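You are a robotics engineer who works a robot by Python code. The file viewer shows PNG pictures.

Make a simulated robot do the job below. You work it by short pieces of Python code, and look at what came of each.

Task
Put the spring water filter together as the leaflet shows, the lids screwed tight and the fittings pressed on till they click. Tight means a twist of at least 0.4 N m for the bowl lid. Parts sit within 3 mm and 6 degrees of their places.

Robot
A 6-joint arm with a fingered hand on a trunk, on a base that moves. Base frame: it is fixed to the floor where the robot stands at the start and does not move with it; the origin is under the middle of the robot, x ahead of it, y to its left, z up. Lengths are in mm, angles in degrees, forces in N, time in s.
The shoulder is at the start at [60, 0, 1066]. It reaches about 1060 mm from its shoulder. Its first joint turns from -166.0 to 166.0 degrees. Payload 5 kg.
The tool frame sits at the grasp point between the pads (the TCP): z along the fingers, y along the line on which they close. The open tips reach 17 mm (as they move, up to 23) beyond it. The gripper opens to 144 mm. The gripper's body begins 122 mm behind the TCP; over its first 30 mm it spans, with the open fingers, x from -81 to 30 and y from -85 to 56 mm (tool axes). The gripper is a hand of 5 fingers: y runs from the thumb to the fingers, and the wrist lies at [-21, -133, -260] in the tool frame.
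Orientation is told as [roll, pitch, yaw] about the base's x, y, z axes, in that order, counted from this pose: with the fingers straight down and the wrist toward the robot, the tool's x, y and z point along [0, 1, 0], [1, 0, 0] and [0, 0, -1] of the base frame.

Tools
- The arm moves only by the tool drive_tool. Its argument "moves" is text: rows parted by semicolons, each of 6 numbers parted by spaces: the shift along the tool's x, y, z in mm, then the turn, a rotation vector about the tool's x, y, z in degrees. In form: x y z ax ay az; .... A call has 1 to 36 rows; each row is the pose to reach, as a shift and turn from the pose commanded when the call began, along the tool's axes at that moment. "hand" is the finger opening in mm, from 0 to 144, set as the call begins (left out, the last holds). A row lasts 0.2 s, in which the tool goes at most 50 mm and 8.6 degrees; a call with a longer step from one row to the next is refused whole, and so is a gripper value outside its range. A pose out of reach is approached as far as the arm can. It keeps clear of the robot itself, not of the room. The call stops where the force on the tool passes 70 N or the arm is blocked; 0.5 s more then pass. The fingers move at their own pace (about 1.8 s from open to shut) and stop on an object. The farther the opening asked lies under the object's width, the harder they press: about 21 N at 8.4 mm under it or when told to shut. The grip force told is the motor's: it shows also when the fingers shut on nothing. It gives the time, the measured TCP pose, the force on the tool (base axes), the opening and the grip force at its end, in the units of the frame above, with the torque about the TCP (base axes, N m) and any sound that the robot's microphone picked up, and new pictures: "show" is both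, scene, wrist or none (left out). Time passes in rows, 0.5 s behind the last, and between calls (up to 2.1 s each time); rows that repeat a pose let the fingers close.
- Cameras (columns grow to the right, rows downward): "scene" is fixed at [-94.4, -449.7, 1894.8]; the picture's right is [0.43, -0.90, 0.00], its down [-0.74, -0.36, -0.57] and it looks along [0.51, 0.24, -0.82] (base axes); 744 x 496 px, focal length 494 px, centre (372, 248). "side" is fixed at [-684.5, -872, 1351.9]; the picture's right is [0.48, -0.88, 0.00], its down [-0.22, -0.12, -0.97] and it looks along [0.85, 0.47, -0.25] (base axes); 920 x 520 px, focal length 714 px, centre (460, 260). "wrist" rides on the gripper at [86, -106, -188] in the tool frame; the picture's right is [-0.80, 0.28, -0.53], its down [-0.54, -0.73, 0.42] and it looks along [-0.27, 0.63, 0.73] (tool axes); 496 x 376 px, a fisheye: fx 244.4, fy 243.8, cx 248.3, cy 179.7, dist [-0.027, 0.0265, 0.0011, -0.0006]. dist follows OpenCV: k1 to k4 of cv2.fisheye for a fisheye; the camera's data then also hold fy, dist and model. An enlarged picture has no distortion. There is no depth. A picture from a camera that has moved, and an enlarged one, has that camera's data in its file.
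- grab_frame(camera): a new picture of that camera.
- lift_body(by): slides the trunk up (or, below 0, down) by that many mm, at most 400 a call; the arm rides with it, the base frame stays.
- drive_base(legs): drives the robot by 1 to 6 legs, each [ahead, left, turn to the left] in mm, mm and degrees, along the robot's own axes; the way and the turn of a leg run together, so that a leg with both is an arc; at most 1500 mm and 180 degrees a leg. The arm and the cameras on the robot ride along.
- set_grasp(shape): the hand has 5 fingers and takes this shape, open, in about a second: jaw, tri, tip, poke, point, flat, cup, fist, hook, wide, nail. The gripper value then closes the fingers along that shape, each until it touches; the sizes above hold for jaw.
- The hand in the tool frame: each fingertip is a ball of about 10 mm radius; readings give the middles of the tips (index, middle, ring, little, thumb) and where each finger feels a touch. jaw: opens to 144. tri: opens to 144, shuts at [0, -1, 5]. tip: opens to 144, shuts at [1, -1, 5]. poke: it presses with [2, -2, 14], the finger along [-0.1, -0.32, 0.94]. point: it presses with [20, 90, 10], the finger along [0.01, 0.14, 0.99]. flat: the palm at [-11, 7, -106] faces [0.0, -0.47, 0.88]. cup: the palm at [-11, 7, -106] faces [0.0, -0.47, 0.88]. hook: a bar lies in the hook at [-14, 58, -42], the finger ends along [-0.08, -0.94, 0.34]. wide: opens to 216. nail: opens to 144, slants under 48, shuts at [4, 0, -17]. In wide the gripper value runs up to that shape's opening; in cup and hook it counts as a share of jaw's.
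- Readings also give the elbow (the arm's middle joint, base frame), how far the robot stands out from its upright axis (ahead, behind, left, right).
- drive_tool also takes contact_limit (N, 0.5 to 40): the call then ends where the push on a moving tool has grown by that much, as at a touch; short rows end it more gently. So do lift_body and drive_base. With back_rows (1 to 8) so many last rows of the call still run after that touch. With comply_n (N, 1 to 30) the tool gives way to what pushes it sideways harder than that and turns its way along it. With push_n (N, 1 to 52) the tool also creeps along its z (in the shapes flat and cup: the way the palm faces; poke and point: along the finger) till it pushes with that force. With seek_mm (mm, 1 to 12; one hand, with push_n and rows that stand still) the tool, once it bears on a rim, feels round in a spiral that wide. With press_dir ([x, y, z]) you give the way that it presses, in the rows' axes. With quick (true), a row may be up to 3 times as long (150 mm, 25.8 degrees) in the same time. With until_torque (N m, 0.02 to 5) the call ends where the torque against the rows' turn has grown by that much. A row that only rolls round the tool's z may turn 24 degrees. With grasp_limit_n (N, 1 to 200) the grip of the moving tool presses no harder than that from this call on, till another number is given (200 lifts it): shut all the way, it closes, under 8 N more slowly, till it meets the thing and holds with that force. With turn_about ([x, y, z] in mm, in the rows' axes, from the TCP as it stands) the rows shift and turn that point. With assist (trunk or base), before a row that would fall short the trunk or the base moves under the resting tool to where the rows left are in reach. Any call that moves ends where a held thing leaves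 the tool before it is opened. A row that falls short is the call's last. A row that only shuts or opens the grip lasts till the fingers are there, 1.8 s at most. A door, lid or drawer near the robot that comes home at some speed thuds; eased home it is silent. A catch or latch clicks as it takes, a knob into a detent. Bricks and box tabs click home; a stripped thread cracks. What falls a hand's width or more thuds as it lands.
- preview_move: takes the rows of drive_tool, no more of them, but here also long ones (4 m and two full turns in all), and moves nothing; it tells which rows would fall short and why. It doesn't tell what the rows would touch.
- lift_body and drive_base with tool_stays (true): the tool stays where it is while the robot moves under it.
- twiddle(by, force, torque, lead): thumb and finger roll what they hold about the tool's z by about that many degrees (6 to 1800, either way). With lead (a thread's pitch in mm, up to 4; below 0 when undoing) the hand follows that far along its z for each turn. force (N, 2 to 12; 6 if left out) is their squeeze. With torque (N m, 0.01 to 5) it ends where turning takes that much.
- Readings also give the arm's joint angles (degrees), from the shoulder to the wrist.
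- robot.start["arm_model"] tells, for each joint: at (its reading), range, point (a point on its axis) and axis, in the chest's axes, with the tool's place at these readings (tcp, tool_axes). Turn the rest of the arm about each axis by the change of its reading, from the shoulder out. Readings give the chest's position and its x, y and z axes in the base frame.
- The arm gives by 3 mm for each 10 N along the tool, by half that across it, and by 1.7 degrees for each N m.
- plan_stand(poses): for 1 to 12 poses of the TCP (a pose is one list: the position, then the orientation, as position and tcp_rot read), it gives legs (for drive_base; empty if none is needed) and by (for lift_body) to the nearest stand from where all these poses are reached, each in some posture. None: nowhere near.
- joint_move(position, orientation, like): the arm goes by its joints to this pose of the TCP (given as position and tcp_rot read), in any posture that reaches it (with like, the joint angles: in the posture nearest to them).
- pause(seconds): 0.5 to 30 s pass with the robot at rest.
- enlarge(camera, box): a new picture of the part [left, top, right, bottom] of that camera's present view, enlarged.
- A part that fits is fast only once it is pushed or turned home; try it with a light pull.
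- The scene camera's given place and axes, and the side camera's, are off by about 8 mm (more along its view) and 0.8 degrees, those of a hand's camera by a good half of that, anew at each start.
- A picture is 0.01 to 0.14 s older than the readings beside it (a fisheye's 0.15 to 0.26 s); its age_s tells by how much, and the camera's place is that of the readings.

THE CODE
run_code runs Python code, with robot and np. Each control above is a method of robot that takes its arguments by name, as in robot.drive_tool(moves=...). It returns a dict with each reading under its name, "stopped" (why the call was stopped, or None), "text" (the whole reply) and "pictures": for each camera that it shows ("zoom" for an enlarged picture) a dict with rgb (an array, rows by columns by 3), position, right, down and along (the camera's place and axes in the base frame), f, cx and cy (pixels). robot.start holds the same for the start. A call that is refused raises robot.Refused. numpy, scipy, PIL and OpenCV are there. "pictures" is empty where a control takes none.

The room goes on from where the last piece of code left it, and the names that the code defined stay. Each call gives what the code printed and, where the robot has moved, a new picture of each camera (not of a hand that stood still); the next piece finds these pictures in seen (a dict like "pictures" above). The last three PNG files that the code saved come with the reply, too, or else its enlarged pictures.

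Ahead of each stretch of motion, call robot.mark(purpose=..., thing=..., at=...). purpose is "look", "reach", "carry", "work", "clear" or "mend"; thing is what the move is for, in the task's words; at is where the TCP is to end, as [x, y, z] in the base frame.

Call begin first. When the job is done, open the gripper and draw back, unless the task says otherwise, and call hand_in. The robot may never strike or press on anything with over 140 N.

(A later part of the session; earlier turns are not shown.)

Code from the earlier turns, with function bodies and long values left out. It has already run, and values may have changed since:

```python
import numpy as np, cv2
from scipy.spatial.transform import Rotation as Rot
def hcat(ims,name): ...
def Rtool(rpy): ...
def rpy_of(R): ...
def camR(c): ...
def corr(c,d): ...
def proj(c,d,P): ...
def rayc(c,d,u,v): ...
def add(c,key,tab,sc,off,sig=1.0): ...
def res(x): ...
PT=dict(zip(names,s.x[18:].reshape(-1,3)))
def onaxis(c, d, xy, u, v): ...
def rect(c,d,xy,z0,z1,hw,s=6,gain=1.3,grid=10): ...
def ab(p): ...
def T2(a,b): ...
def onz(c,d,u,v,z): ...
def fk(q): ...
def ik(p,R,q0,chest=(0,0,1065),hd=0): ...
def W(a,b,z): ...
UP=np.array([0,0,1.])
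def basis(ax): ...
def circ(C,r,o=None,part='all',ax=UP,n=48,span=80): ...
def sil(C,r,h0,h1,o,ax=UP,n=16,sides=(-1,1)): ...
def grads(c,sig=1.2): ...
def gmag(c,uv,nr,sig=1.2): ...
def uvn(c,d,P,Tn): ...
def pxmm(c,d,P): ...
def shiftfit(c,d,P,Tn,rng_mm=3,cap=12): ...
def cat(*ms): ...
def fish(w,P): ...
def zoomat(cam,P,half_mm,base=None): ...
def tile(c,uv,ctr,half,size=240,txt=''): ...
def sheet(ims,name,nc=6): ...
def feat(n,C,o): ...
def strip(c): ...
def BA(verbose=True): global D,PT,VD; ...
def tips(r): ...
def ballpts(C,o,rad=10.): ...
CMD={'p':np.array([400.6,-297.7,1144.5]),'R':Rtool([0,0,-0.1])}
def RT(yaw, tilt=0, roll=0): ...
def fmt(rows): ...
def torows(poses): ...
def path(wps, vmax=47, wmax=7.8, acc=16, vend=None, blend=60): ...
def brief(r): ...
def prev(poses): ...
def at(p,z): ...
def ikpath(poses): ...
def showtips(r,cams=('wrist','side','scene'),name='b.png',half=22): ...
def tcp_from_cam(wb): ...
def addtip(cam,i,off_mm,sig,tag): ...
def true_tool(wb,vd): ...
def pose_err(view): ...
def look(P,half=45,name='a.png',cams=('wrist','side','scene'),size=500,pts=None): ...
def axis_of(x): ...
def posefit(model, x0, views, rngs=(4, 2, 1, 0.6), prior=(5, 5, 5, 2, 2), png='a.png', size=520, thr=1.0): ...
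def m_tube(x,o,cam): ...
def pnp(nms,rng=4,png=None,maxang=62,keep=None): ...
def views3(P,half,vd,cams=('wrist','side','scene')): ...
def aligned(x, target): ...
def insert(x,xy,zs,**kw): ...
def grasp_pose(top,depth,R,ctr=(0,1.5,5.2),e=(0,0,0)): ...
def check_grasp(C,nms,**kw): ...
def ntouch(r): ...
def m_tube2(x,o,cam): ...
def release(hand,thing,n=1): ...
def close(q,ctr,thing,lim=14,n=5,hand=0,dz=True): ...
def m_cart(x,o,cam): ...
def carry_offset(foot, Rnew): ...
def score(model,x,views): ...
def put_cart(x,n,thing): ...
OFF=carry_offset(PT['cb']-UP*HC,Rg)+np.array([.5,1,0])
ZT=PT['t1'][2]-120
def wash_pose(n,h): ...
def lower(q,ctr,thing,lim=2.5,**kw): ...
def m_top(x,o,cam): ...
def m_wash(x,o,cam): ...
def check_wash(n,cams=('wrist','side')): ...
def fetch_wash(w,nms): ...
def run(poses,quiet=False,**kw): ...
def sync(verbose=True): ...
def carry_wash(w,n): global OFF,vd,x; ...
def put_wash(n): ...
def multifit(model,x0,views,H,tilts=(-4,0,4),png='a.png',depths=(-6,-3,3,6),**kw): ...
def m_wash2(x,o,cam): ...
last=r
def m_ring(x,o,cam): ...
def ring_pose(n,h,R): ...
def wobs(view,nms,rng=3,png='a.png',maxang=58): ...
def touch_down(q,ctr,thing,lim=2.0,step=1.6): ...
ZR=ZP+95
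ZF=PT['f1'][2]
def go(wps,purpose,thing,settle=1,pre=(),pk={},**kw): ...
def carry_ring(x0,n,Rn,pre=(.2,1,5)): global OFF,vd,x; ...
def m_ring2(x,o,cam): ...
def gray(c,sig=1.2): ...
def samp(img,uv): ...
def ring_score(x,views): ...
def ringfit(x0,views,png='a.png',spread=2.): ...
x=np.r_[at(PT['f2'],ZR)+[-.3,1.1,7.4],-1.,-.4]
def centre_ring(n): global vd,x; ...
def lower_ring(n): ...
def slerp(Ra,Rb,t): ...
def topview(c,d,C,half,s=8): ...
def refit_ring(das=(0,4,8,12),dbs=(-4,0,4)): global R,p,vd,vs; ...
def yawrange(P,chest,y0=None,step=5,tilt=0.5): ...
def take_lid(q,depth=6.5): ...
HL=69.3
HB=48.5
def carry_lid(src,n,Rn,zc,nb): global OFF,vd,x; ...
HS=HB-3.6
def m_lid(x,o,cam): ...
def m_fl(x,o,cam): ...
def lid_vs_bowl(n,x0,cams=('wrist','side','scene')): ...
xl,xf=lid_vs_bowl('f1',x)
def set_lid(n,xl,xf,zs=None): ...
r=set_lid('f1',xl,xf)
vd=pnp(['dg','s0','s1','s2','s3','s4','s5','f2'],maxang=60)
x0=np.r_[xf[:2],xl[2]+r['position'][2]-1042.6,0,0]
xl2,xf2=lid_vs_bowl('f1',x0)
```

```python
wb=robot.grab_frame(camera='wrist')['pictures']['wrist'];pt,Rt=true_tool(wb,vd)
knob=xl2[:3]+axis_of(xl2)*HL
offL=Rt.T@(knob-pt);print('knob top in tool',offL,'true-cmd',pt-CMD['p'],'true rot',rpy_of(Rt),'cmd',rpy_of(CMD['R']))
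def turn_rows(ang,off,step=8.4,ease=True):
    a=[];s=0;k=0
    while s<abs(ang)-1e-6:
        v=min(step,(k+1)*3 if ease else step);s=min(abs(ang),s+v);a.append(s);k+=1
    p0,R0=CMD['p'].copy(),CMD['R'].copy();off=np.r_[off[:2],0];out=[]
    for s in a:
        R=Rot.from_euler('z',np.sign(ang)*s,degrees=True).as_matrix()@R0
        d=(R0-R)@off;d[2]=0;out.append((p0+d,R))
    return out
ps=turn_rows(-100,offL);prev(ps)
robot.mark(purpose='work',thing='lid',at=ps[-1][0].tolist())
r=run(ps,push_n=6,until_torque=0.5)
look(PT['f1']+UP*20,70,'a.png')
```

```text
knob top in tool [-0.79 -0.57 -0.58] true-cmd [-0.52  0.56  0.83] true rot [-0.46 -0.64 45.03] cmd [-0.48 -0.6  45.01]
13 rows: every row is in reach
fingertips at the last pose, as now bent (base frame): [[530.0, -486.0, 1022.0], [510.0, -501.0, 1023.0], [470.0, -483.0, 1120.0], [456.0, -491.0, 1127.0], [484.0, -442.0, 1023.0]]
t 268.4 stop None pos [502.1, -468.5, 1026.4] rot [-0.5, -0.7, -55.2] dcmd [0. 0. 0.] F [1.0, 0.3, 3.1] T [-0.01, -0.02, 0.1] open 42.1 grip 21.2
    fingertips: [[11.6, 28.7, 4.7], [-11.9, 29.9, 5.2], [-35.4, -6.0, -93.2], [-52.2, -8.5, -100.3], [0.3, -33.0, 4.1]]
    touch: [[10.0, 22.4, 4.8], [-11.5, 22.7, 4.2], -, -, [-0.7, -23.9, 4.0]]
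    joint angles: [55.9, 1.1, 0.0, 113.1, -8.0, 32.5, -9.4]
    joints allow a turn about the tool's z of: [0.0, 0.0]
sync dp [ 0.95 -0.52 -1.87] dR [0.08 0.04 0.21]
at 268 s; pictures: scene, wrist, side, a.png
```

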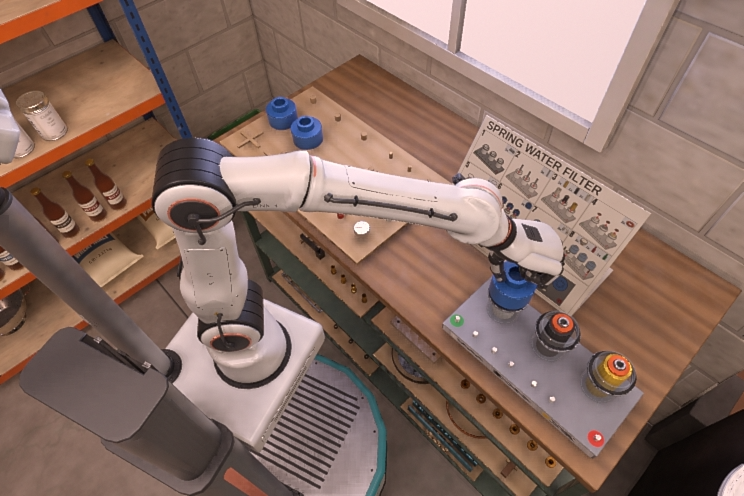

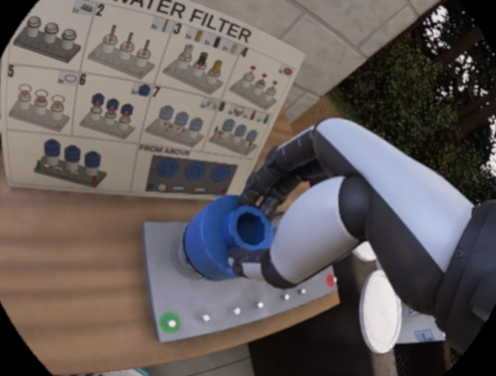

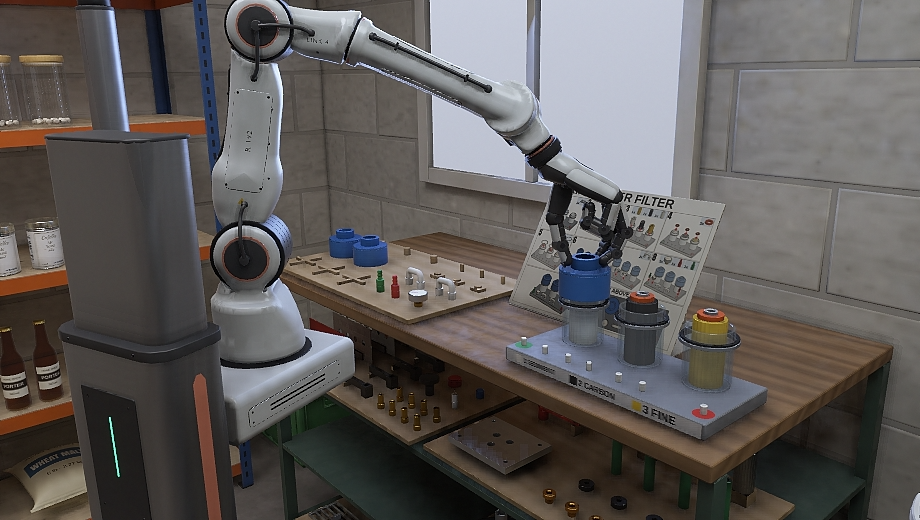

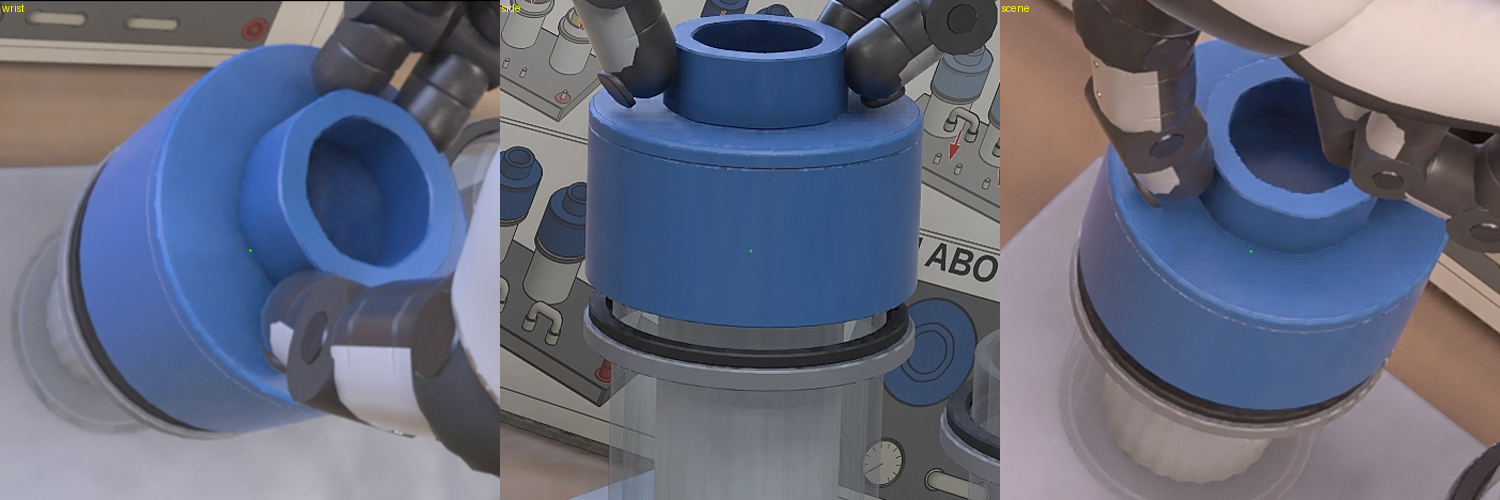

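```python
def lid_z(n,z0,png=None):
    vs=views3(at(PT[n],z0+25),70,0,('side',))
    best=None
    for dz in(-2,0,2):
        xx,sd=posefit(m_lid,np.r_[PT[n][:2],z0+dz,0,0],vs,rngs=(1.5,1,.6),prior=(.2,.2,5,.3,.3),png=None);s=score(m_lid,xx,vs)
        if best is None or s>best[0]: best=(s,xx)
    xx,sd=posefit(m_lid,best[1],vs,rngs=(.6,),prior=(.2,.2,5,.3,.3),png=png)
    print('lid bottom over flange',round(xx[2]-ZF,2),xx-np.r_[PT[n],0,0],'score',round(best[0],2));return xx
lid_z('f1',957.5)
ps=turn_rows(-120,offL);prev(ps);ikpath(ps)
```

```text
lid bottom over flange 12.41 [ 0.04  0.04 12.41  0.27 -0.43] score 3.26
16 rows: every row is in reach
fingertips at the last pose, as now bent (base frame): [[474.0, -484.0, 1020.0], [471.0, -460.0, 1020.0], [505.0, -434.0, 1118.0], [506.0, -418.0, 1125.0], [534.0, -467.0, 1020.0]]
q min [ 40.21   1.39  68.71 -74.08  32.23  -2.28   0.  ] max [ 55.18  34.22 113.3  -12.74 129.63  85.32   0.  ] step [ 2.59  3.26  4.92 12.34  8.04 17.28  0.  ]
at 268 s; pictures: scene, wrist, side, 1300_zoom.png
```

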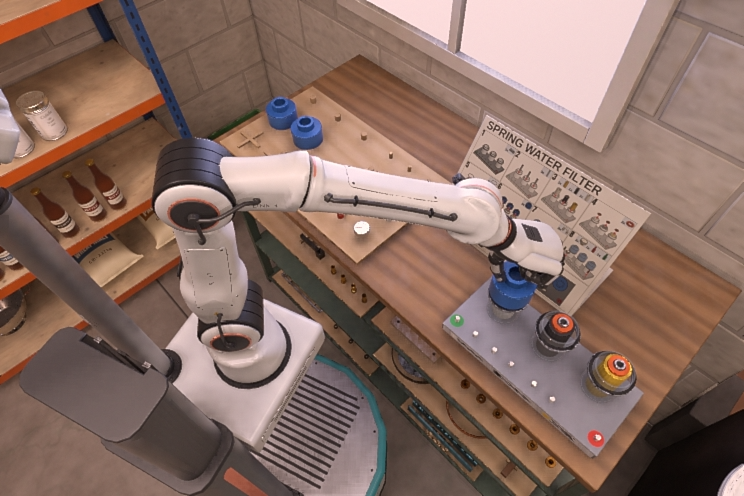

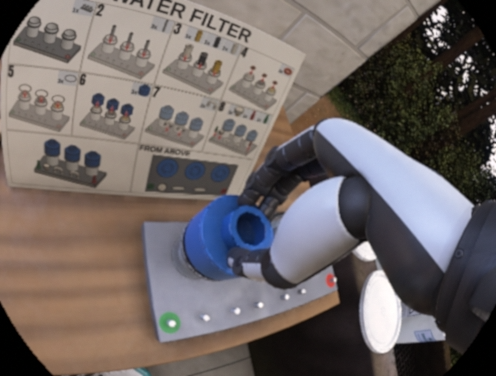

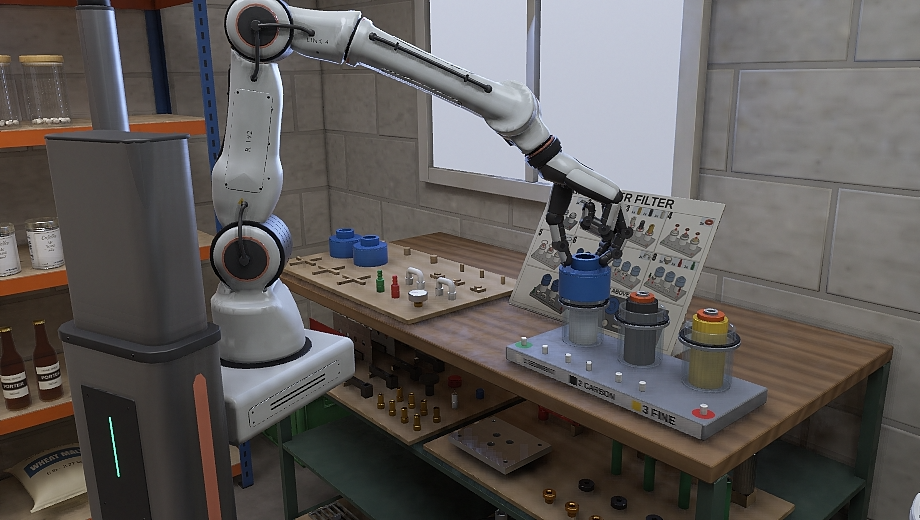

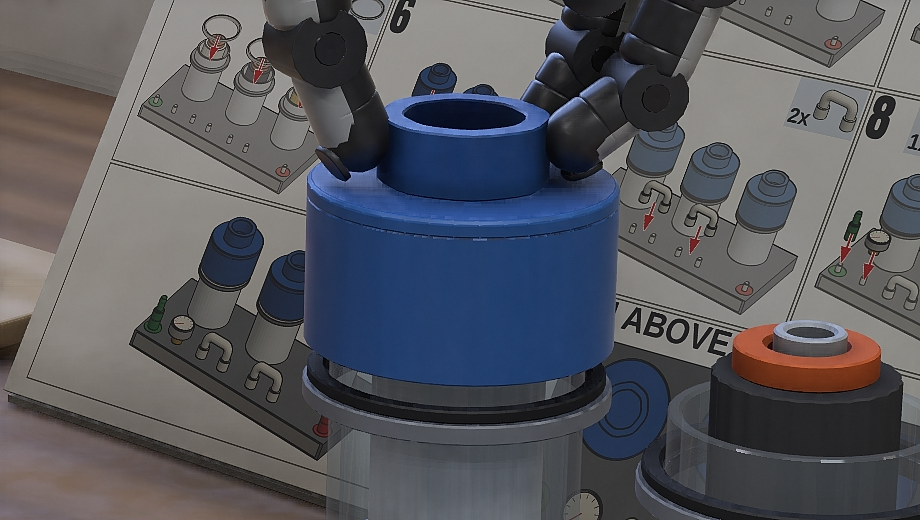

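```python
robot.mark(purpose='work',thing='lid',at=ps[-1][0].tolist())
r=run(ps,push_n=6,until_torque=0.45)
xx=lid_z('f1',956.5,'a.png')
```

```text
t 271.9 stop None pos [501.1, -470.6, 1027.3] rot [-0.2, -0.6, -174.7] dcmd [0. 0. 0.] F [1.2, -0.6, 5.3] T [0.03, 0.04, 0.08] open 41.6 grip 20.8
    fingertips: [[12.7, 28.1, 5.7], [-11.9, 29.9, 5.2], [-35.4, -6.0, -93.2], [-52.2, -8.5, -100.3], [0.3, -33.0, 4.1]]
    touch: [[9.9, 21.6, 5.2], [-11.0, 23.5, 5.0], -, -, [-2.1, -25.5, 3.8]]
    joint angles: [42.5, 33.7, 0.0, 69.1, -74.0, 129.3, 85.6]
    joints allow a turn about the tool's z of: [30.0, -110.0]
sync dp [ 0.28  1.03 -3.97] dR [ 0.3   0.06 -0.3 ]
lid bottom over flange 11.57 [-0.02  0.04 11.57  0.35 -0.52] score 3.38
at 272 s; pictures: scene, wrist, side, a.png
```

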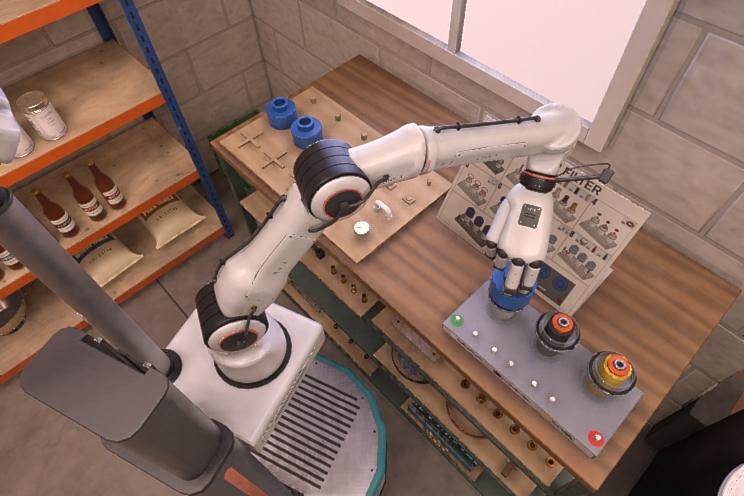

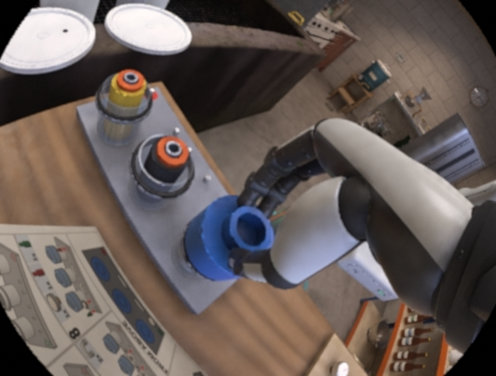

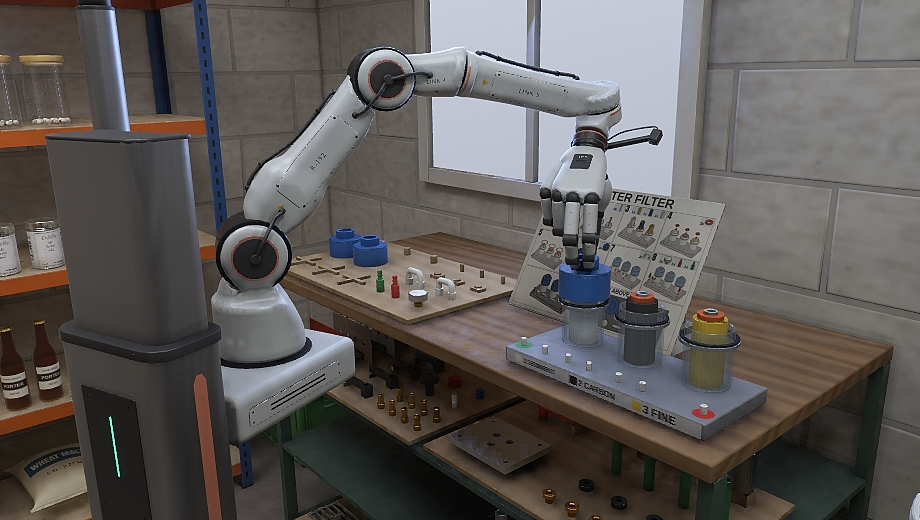

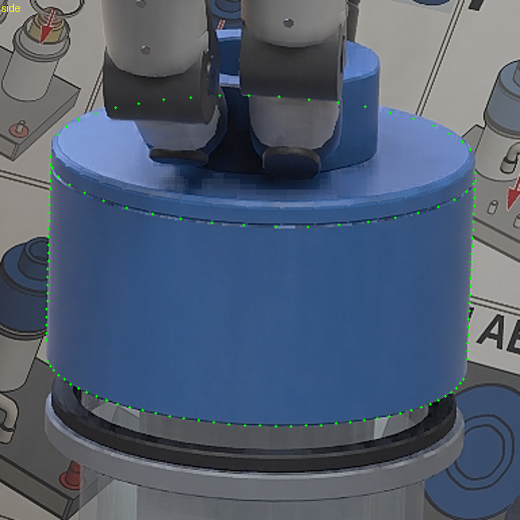

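```python
def roll_rows(ang,vmax=18,acc=6):
    L=abs(ang)
    for n in range(1,100):
        k=np.arange(n);v=np.minimum(vmax,np.minimum(acc*(k+1),acc*(n-k)))
        if v.sum()>=L: break
    a=np.cumsum(v)*L/v.sum()*np.sign(ang)
    return [(CMD['p'].copy(),CMD['R']@Rot.from_euler('z',-s,degrees=True).as_matrix()) for s in a]
def let_go(n,zb,hand=70):
    # ease the push off while the fingers open
    p0=CMD['p'].copy();tg=at(p0,zb+HL+1.2)
    robot.mark(purpose='clear',thing='lid',at=tg.tolist())
    r=run([(p0+(tg-p0)*f,CMD['R']) for f in(.5,.8,1)],hand=hand,quiet=True)
    print('let go',r['t'],r['opening'],r.get('touch'),r['position'],r['contact_force'],r['stopped'])
    assert ntouch(r)==0
def swing_back(n,zb,yaw,e=(0,0,0)):
    Rn=RT(yaw,.5);tg=at(PT[n],zb+HL-1.0)-Rn@np.array([-.5,-.3,0])-np.array(e)
    y0=rpy_of(CMD['R'])[2];ang=(yaw-y0)%360
    ps=roll_rows(ang-3);p1=ps[-1][0]
    ps+=[((p1+tg)/2,slerp(ps[-1][1],Rn,.7)),(tg,Rn)]
    r=robot.preview_move(moves=fmt(torows(ps)));assert 'every row is in reach' in r['text'],r['text']
    robot.mark(purpose='reach',thing='lid',at=tg.tolist())
    r=run(ps,quiet=True);print('back',r['t'],r['position'],r['tcp_rot'],r.get('touch'),r['contact_force'],r['stopped'])
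    return r
```

```text
at 272 s; pictures: none, as the robot has not moved
```

```python
def torows(poses):
    out=[];pv=np.zeros(3)
    for p,R in poses:
        v=np.degrees(Rot.from_matrix(CMD['R'].T@R).as_rotvec());nv=np.linalg.norm(v)
        if nv>90:
            v2=v*(1-360/nv)
            if np.linalg.norm(v2-pv)<np.linalg.norm(v-pv): v=v2
        pv=v;out.append(np.r_[CMD['R'].T@(p-CMD['p']),v])
    return out
zb=xx[2]
let_go('f1',zb)
r=swing_back('f1',zb,52,e=(-.5,-.3,.5))
print(r['joint angles'])
look(at(PT['f1'],zb+50),62,'a.png')
```

```text
let go 272.9 57.8 None [501.8, -470.7, 1026.9] [0.0, -0.3, -0.3] None
back 277.5 [503.6, -466.5, 1025.1] [0.1, -0.5, 52.2] None [-0.3, -0.3, -0.2] None
[64.9, 34.3, 0.0, 68.3, -6.5, 117.5, -158.7]
at 278 s; pictures: scene, wrist, side, a.png
```

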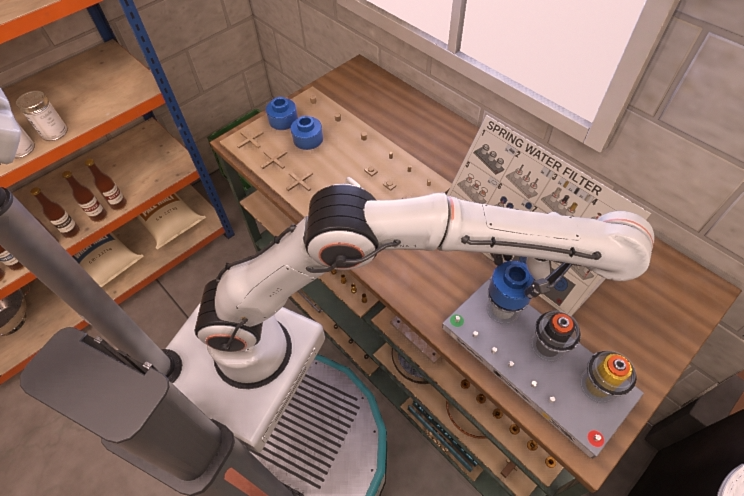

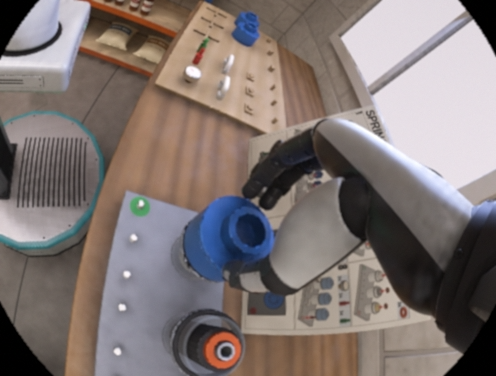

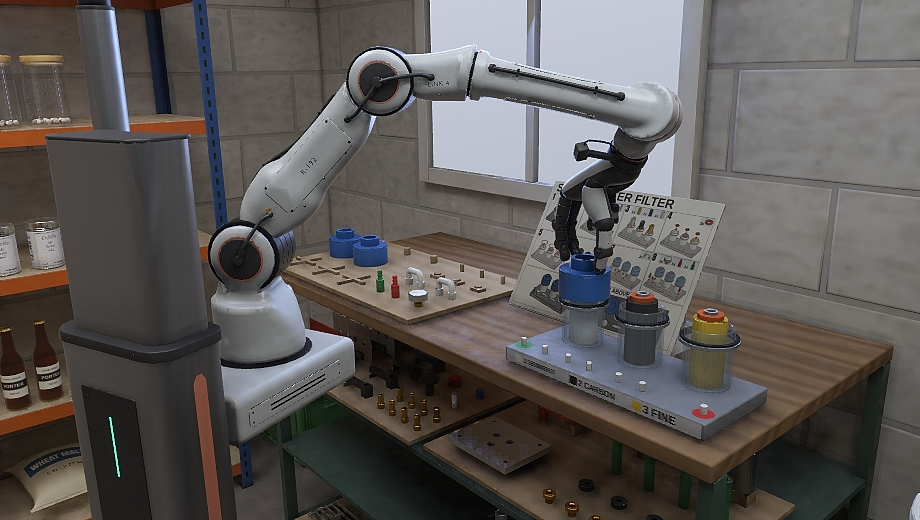

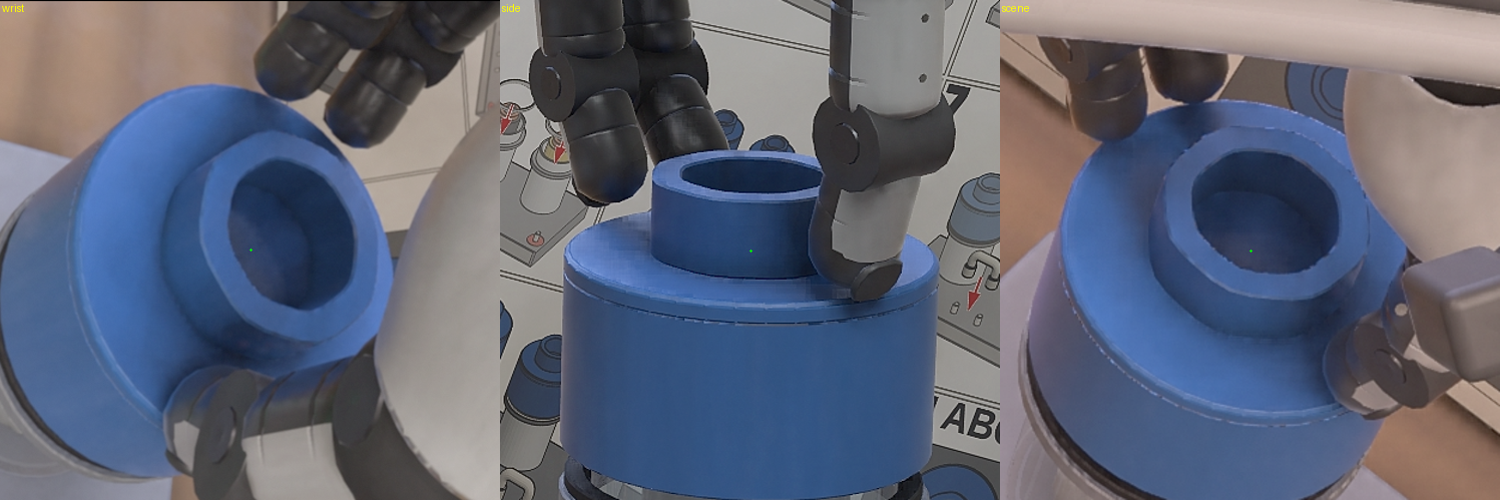

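```python
def stroke(n,ang,off=(-.5,-.3),tq=0.25,step=8.4,grip=True):
    if grip:
        robot.mark(purpose='reach',thing='lid',at=CMD['p'].tolist())
        r=run([(CMD['p'],CMD['R'])],hand=0,grasp_limit_n=200,quiet=True);print('grip',r['t'],r['opening'],r['grip_force'],r.get('touch'),r['contact_force'],r['wrist_torque'])
        assert ntouch(r)>=2
    y0=rpy_of(CMD['R'])[2];ps=turn_rows(-ang,np.array(off),step)
    r=robot.preview_move(moves=fmt(torows(ps)));assert 'every row is in reach' in r['text'],r['text']
    robot.mark(purpose='work',thing='lid',at=ps[-1][0].tolist())
    r=run(ps,push_n=5,until_torque=tq);print('turned',(y0-r['tcp_rot'][2]+20)%360-20)
    return r
r=stroke('f1',232)
xx=lid_z('f1',zb-1.5,'a.png')
```

```text
grip 279.2 42.3 21.0 [[8.2, 21.7, 4.9], [-8.8, 21.0, 5.3], None, None, [0.0, -25.6, 4.7]] [0.0, -0.1, 0.1] [-0.01, -0.04, 0.04]
t 285.4 stop None pos [501.7, -469.8, 1023.0] rot [0.2, -0.6, -179.8] dcmd [0. 0. 0.] F [-4.1, 1.1, 5.2] T [0.02, -0.12, 0.09] open 40.5 grip 21.2
    fingertips: [[12.6, 29.2, 4.7], [-11.6, 29.4, 5.8], [-35.9, -5.6, -93.5], [-52.2, -7.0, -101.2], [0.3, -33.5, 4.6]]
    touch: [[8.2, 23.6, 4.3], [-9.3, 22.3, 5.7], -, -, [1.3, -26.9, 5.1]]
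    joint angles: [42.9, 35.4, 0.0, 66.9, -75.0, 133.4, 87.0]
    joints allow a turn about the tool's z of: [20.0, -120.0]
sync dp [ 1.49  2.04 -3.14] dR [ 0.2  -0.11 -0.2 ]
turned 231.8
lid bottom over flange 9.17 [ 0.14 -0.04  9.17 -0.02 -0.08] score 3.28
at 285 s; pictures: scene, wrist, side, a.png
```

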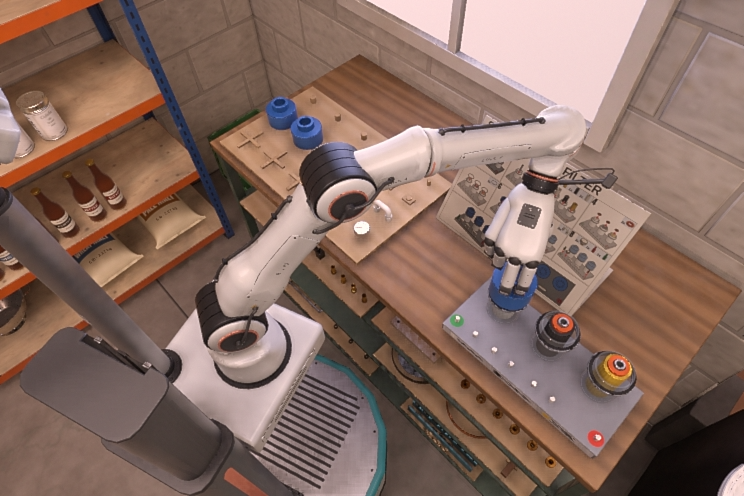

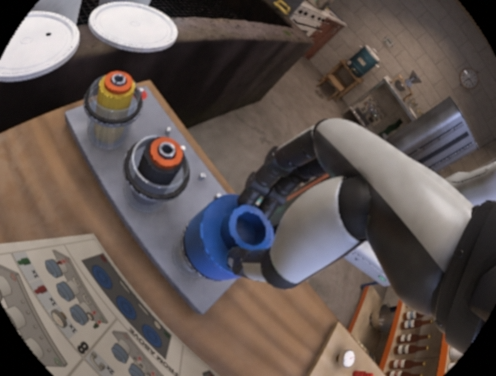

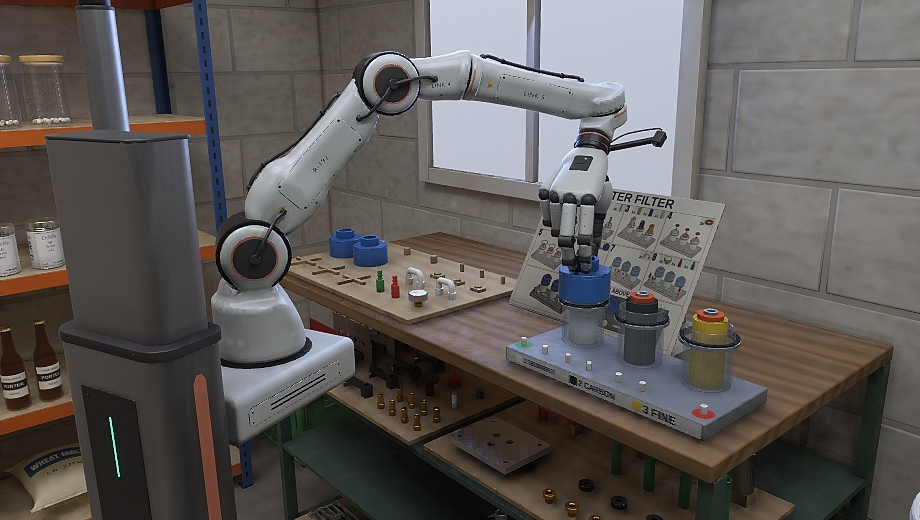

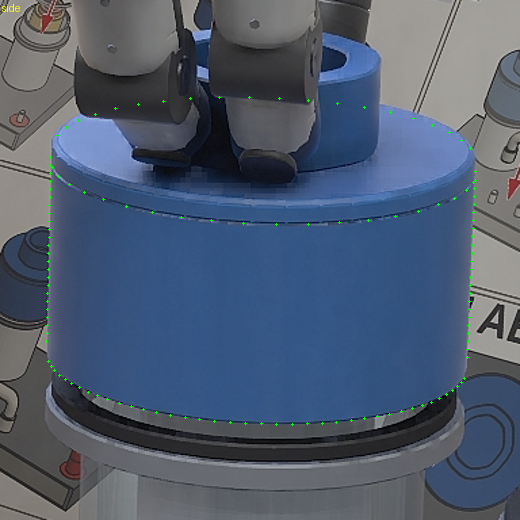

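```python
def again(n,zb,yaw,ang,e=(-.3,0,.5),**kw):
    let_go(n,zb);swing_back(n,zb,yaw,e=e)
    r=stroke(n,ang,**kw)
    return lid_z(n,zb-ang/360*3.7*(.6 if r['stopped'] else 1),'a.png')[2]
zb=again('f1',xx[2],52,232,off=(-.4,-.8))
```

```text
let go 286.4 59.6 None [504.8, -468.7, 1024.8] [-0.7, -0.7, 0.7] None
back 290.8 [502.4, -466.9, 1022.5] [0.0, -0.7, 51.8] None [-0.7, 0.2, -0.3] None
grip 292.7 42.8 21.3 [[11.7, 21.1, 4.7], [-11.5, 21.4, 4.7], None, None, [1.2, -29.4, 4.7]] [1.5, 2.2, 0.2] [-0.1, 0.12, 0.04]
t 299.0 stop None pos [500.6, -469.1, 1019.9] rot [0.5, -0.4, -179.7] dcmd [0. 0. 0.] F [-3.0, -0.9, 5.6] T [-0.05, 0.01, 0.06] open 41.8 grip 21.2
    fingertips: [[11.9, 27.9, 5.4], [-12.5, 27.5, 5.2], [-36.1, -6.7, -93.4], [-52.1, -8.1, -100.3], [-0.4, -35.0, 3.6]]
    touch: [[11.2, 21.1, 4.8], [-10.1, 21.5, 4.7], -, -, [1.5, -28.1, 4.8]]
    joint angles: [43.0, 34.9, 0.0, 68.0, -73.9, 131.8, 88.3]
    joints allow a turn about the tool's z of: [30.0, -120.0]
sync dp [ 0.2   1.25 -3.  ] dR [ 0.48  0.11 -0.3 ]
turned 231.7
lid bottom over flange 7.42 [-0.02  0.    7.42 -0.15  0.39] score 3.35
at 299 s; pictures: scene, wrist, side, a.png
```

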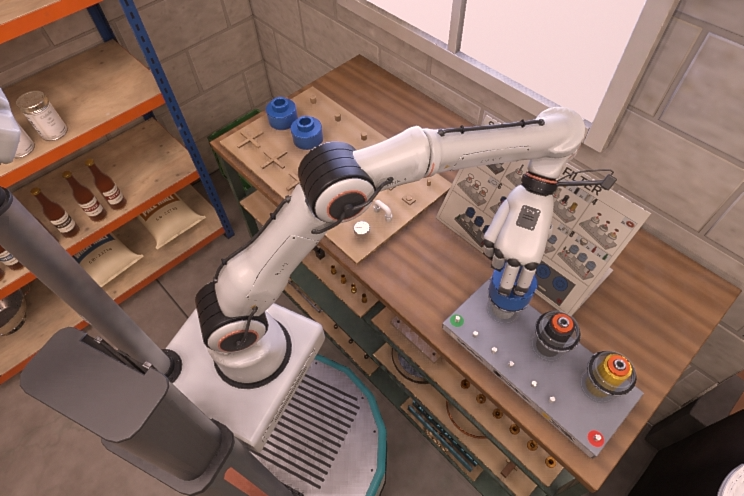

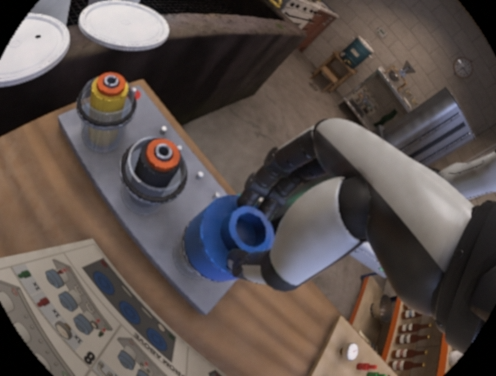

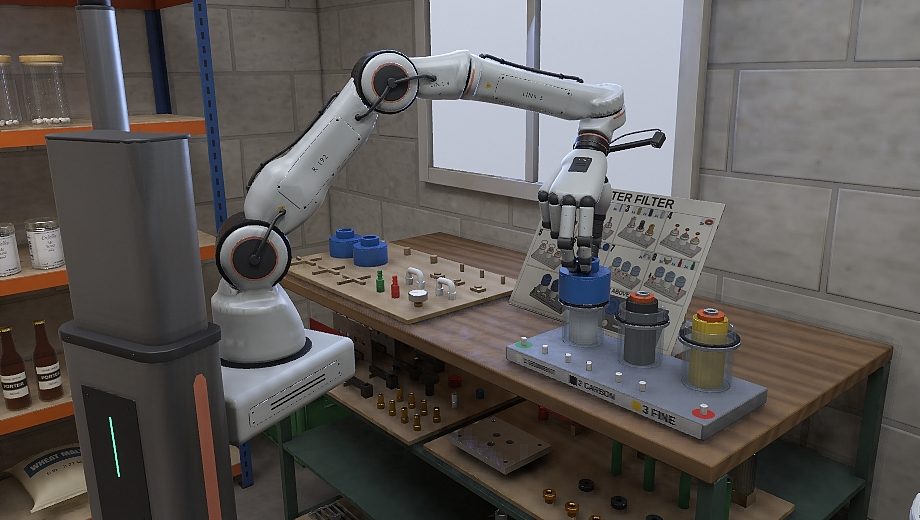

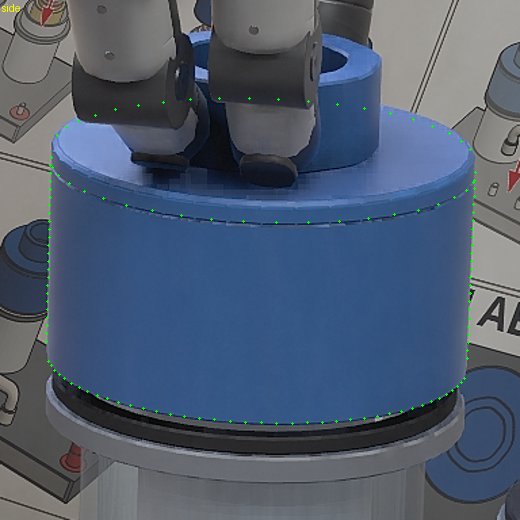

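```python
zb=again('f1',zb,52,232,off=(-.4,-1.0),e=(-.3,0,.2))
```

```text
let go 300.1 67.4 None [502.3, -467.9, 1022.9] [0.2, 0.2, -0.3] None
back 304.4 [503.6, -468.5, 1023.4] [0.0, -0.5, 52.1] None [-0.3, -0.4, 0.4] None
grip 306.1 43.9 20.9 [[9.5, 22.1, 5.2], [-10.1, 21.8, 5.0], None, None, [-1.0, -26.0, 4.0]] [0.0, 0.2, 0.8] [0.02, -0.02, -0.04]
t 312.4 stop None pos [502.0, -468.8, 1019.4] rot [0.2, -0.6, 179.9] dcmd [0. 0. 0.] F [-0.7, -0.4, 6.1] T [0.02, -0.02, 0.07] open 41.2 grip 21.0
    fingertips: [[12.8, 28.7, 5.3], [-12.0, 29.9, 4.8], [-35.2, -6.0, -93.1], [-52.0, -7.9, -99.9], [1.2, -32.9, 4.5]]
    touch: [[9.2, 22.3, 6.0], [-10.5, 23.7, 4.7], -, -, [0.0, -26.3, 4.7]]
    joint angles: [43.0, 35.6, 0.0, 67.2, -74.5, 132.8, 87.7]
    joints allow a turn about the tool's z of: [30.0, -120.0]
sync dp [ 0.25 -0.23 -3.5 ] dR [ 0.21 -0.11  0.1 ]
turned 232.1
lid bottom over flange 6.01 [-0.03 -0.05  6.01  0.16 -0.69] score 3.78
at 312 s; pictures: scene, wrist, side, a.png
```

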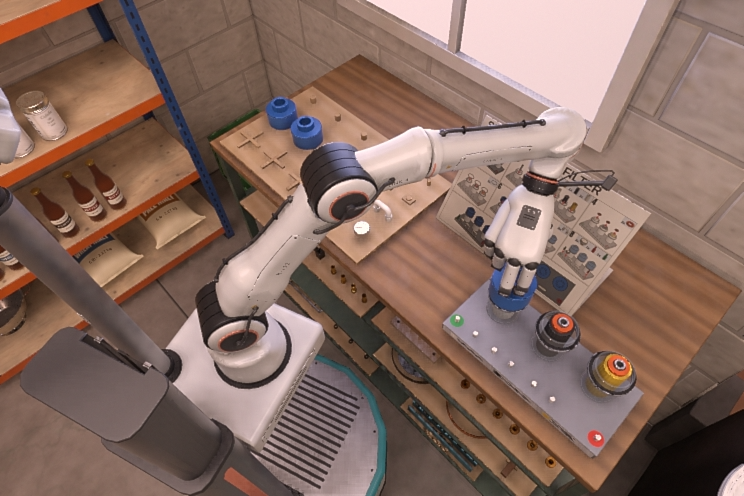

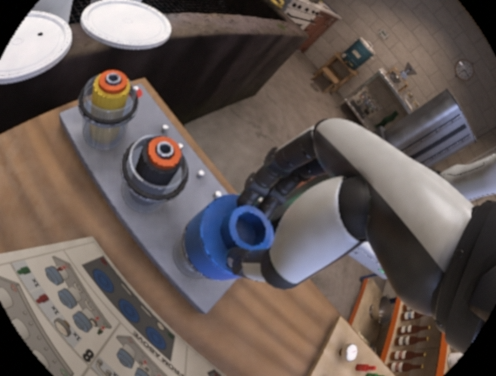

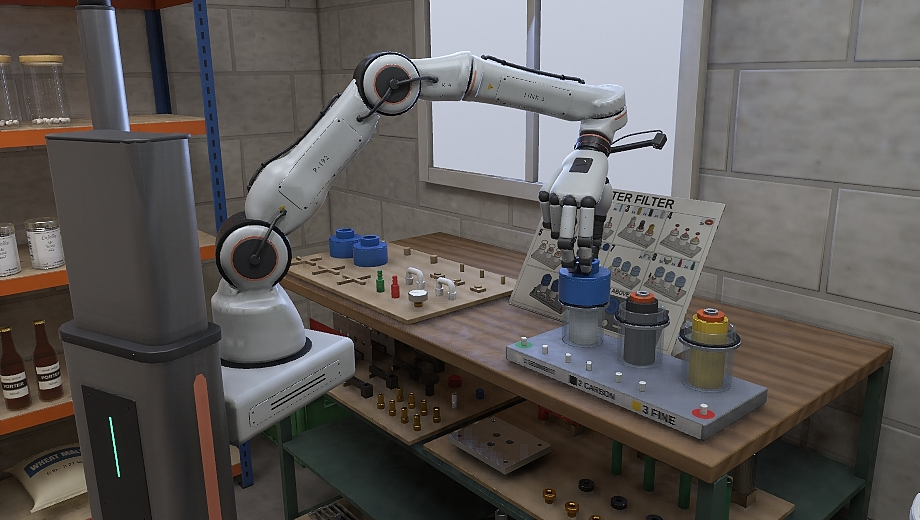

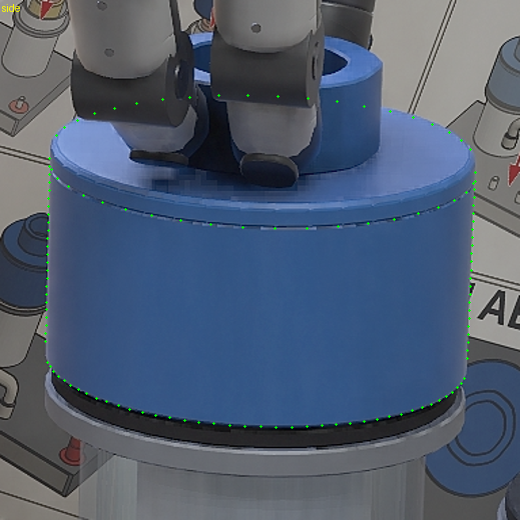

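```python
zb=again('f1',zb-.3,52,228,off=(-.4,-1.0),e=(-.3,0,.2),step=6.6)
```

```text
let go 313.4 62.0 None [502.2, -469.1, 1021.3] [0.1, -0.4, 0.5] None
back 318.0 [502.0, -468.5, 1018.9] [0.1, -0.5, 52.1] None [0.6, 0.4, -0.4] None
grip 319.5 42.3 21.0 [[9.1, 22.8, 5.9], [-8.8, 23.2, 5.2], None, None, [-0.5, -25.3, 4.3]] [0.7, 0.6, 0.6] [0.05, -0.01, -0.07]
t 326.2 stop stopped in row 31: the torque grew by the amount asked; the commanded pose is now the measured one pos [501.4, -470.3, 1017.6] rot [0.5, -0.3, -138.3] dcmd [0. 0. 0.] F [-1.0, 1.5, 0.2] T [-0.03, 0.03, 0.33] open 39.9 grip 21.5
    fingertips: [[13.2, 26.6, 6.1], [-12.3, 29.6, 4.5], [-34.9, -6.5, -92.9], [-53.6, -7.1, -100.1], [-2.2, -34.3, 4.1]]
    touch: [[8.1, 22.1, 5.8], [-9.3, 22.5, 4.7], -, -, [-0.4, -25.7, 3.5]]
    joint angles: [40.2, 19.6, 0.0, 91.2, -65.8, 93.1, 81.6]
    joints allow a turn about the tool's z of: [70.0, -70.0]
    stopped in row 31: the torque grew by the amount asked; the commanded pose is now the measured one
sync dp [ 0.73 -0.6  -0.27] dR [-0.12 -0.07 -0.75]
turned 190.3
lid bottom over flange 4.44 [-0.01 -0.04  4.44  0.19 -0.66] score 3.76
at 326 s; pictures: scene, wrist, side, a.png
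```

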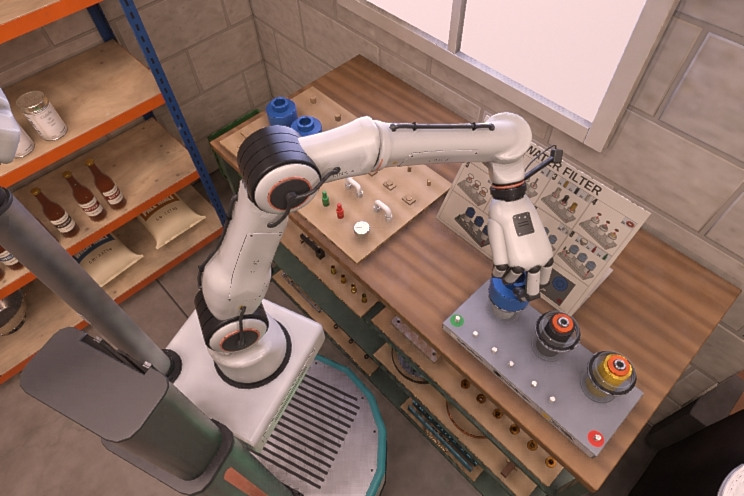

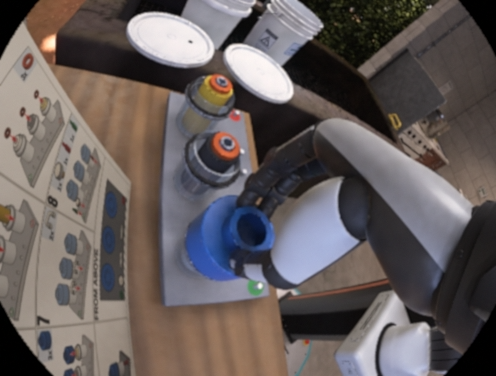

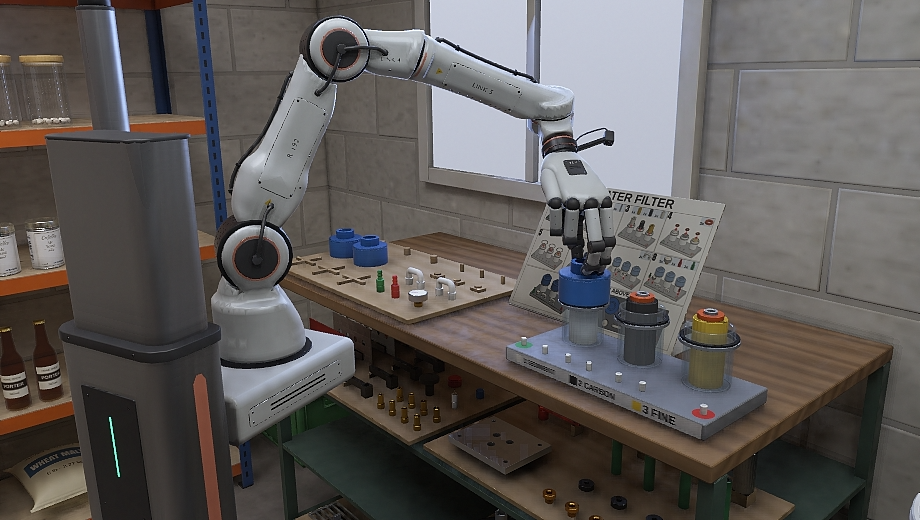

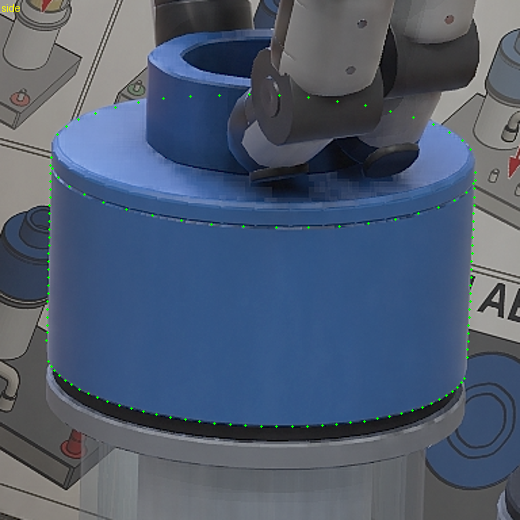

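```python
def tighten(n,target=.58,ang=36,step=2.0,off=(-.4,-1.0)):
    T0=last['wrist_torque'][2];y0=rpy_of(CMD['R'])[2];ps=turn_rows(-ang,np.array(off),step)
    r=robot.preview_move(moves=fmt(torows(ps)));assert 'every row is in reach' in r['text'],r['text']
    robot.mark(purpose='work',thing='lid',at=ps[-1][0].tolist())
    r=run(ps,push_n=5,until_torque=round(max(target-T0,.05),2));print('turned',(y0-r['tcp_rot'][2]+20)%360-20)
    return r
r=tighten('f1')
look(at(PT['f1'],ZF+50),62,'a.png')
```

```text
t 327.5 stop stopped in row 3: the torque grew by the amount asked; the commanded pose is now the measured one pos [501.6, -470.5, 1017.7] rot [0.9, -0.4, -141.4] dcmd [0. 0. 0.] F [-1.3, 0.7, -0.2] T [-0.02, 0.02, 0.53] open 39.9 grip 20.7
    fingertips: [[13.2, 26.6, 6.1], [-12.3, 29.6, 4.5], [-34.9, -6.5, -92.9], [-53.6, -7.1, -100.1], [-3.0, -34.5, 4.1]]
    touch: [[8.3, 21.7, 5.6], [-9.1, 23.0, 5.0], -, -, [-2.3, -26.0, 4.6]]
    joint angles: [40.2, 20.6, 0.0, 89.8, -66.3, 95.5, 83.0]
    joints allow a turn about the tool's z of: [70.0, -80.0]
    stopped in row 3: the torque grew by the amount asked; the commanded pose is now the measured one
sync dp [ 1.28 -0.9  -0.87] dR [ 0.   -0.07 -1.18]
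turned 2.352373206678976
at 328 s; pictures: scene, wrist, side, a.png
```

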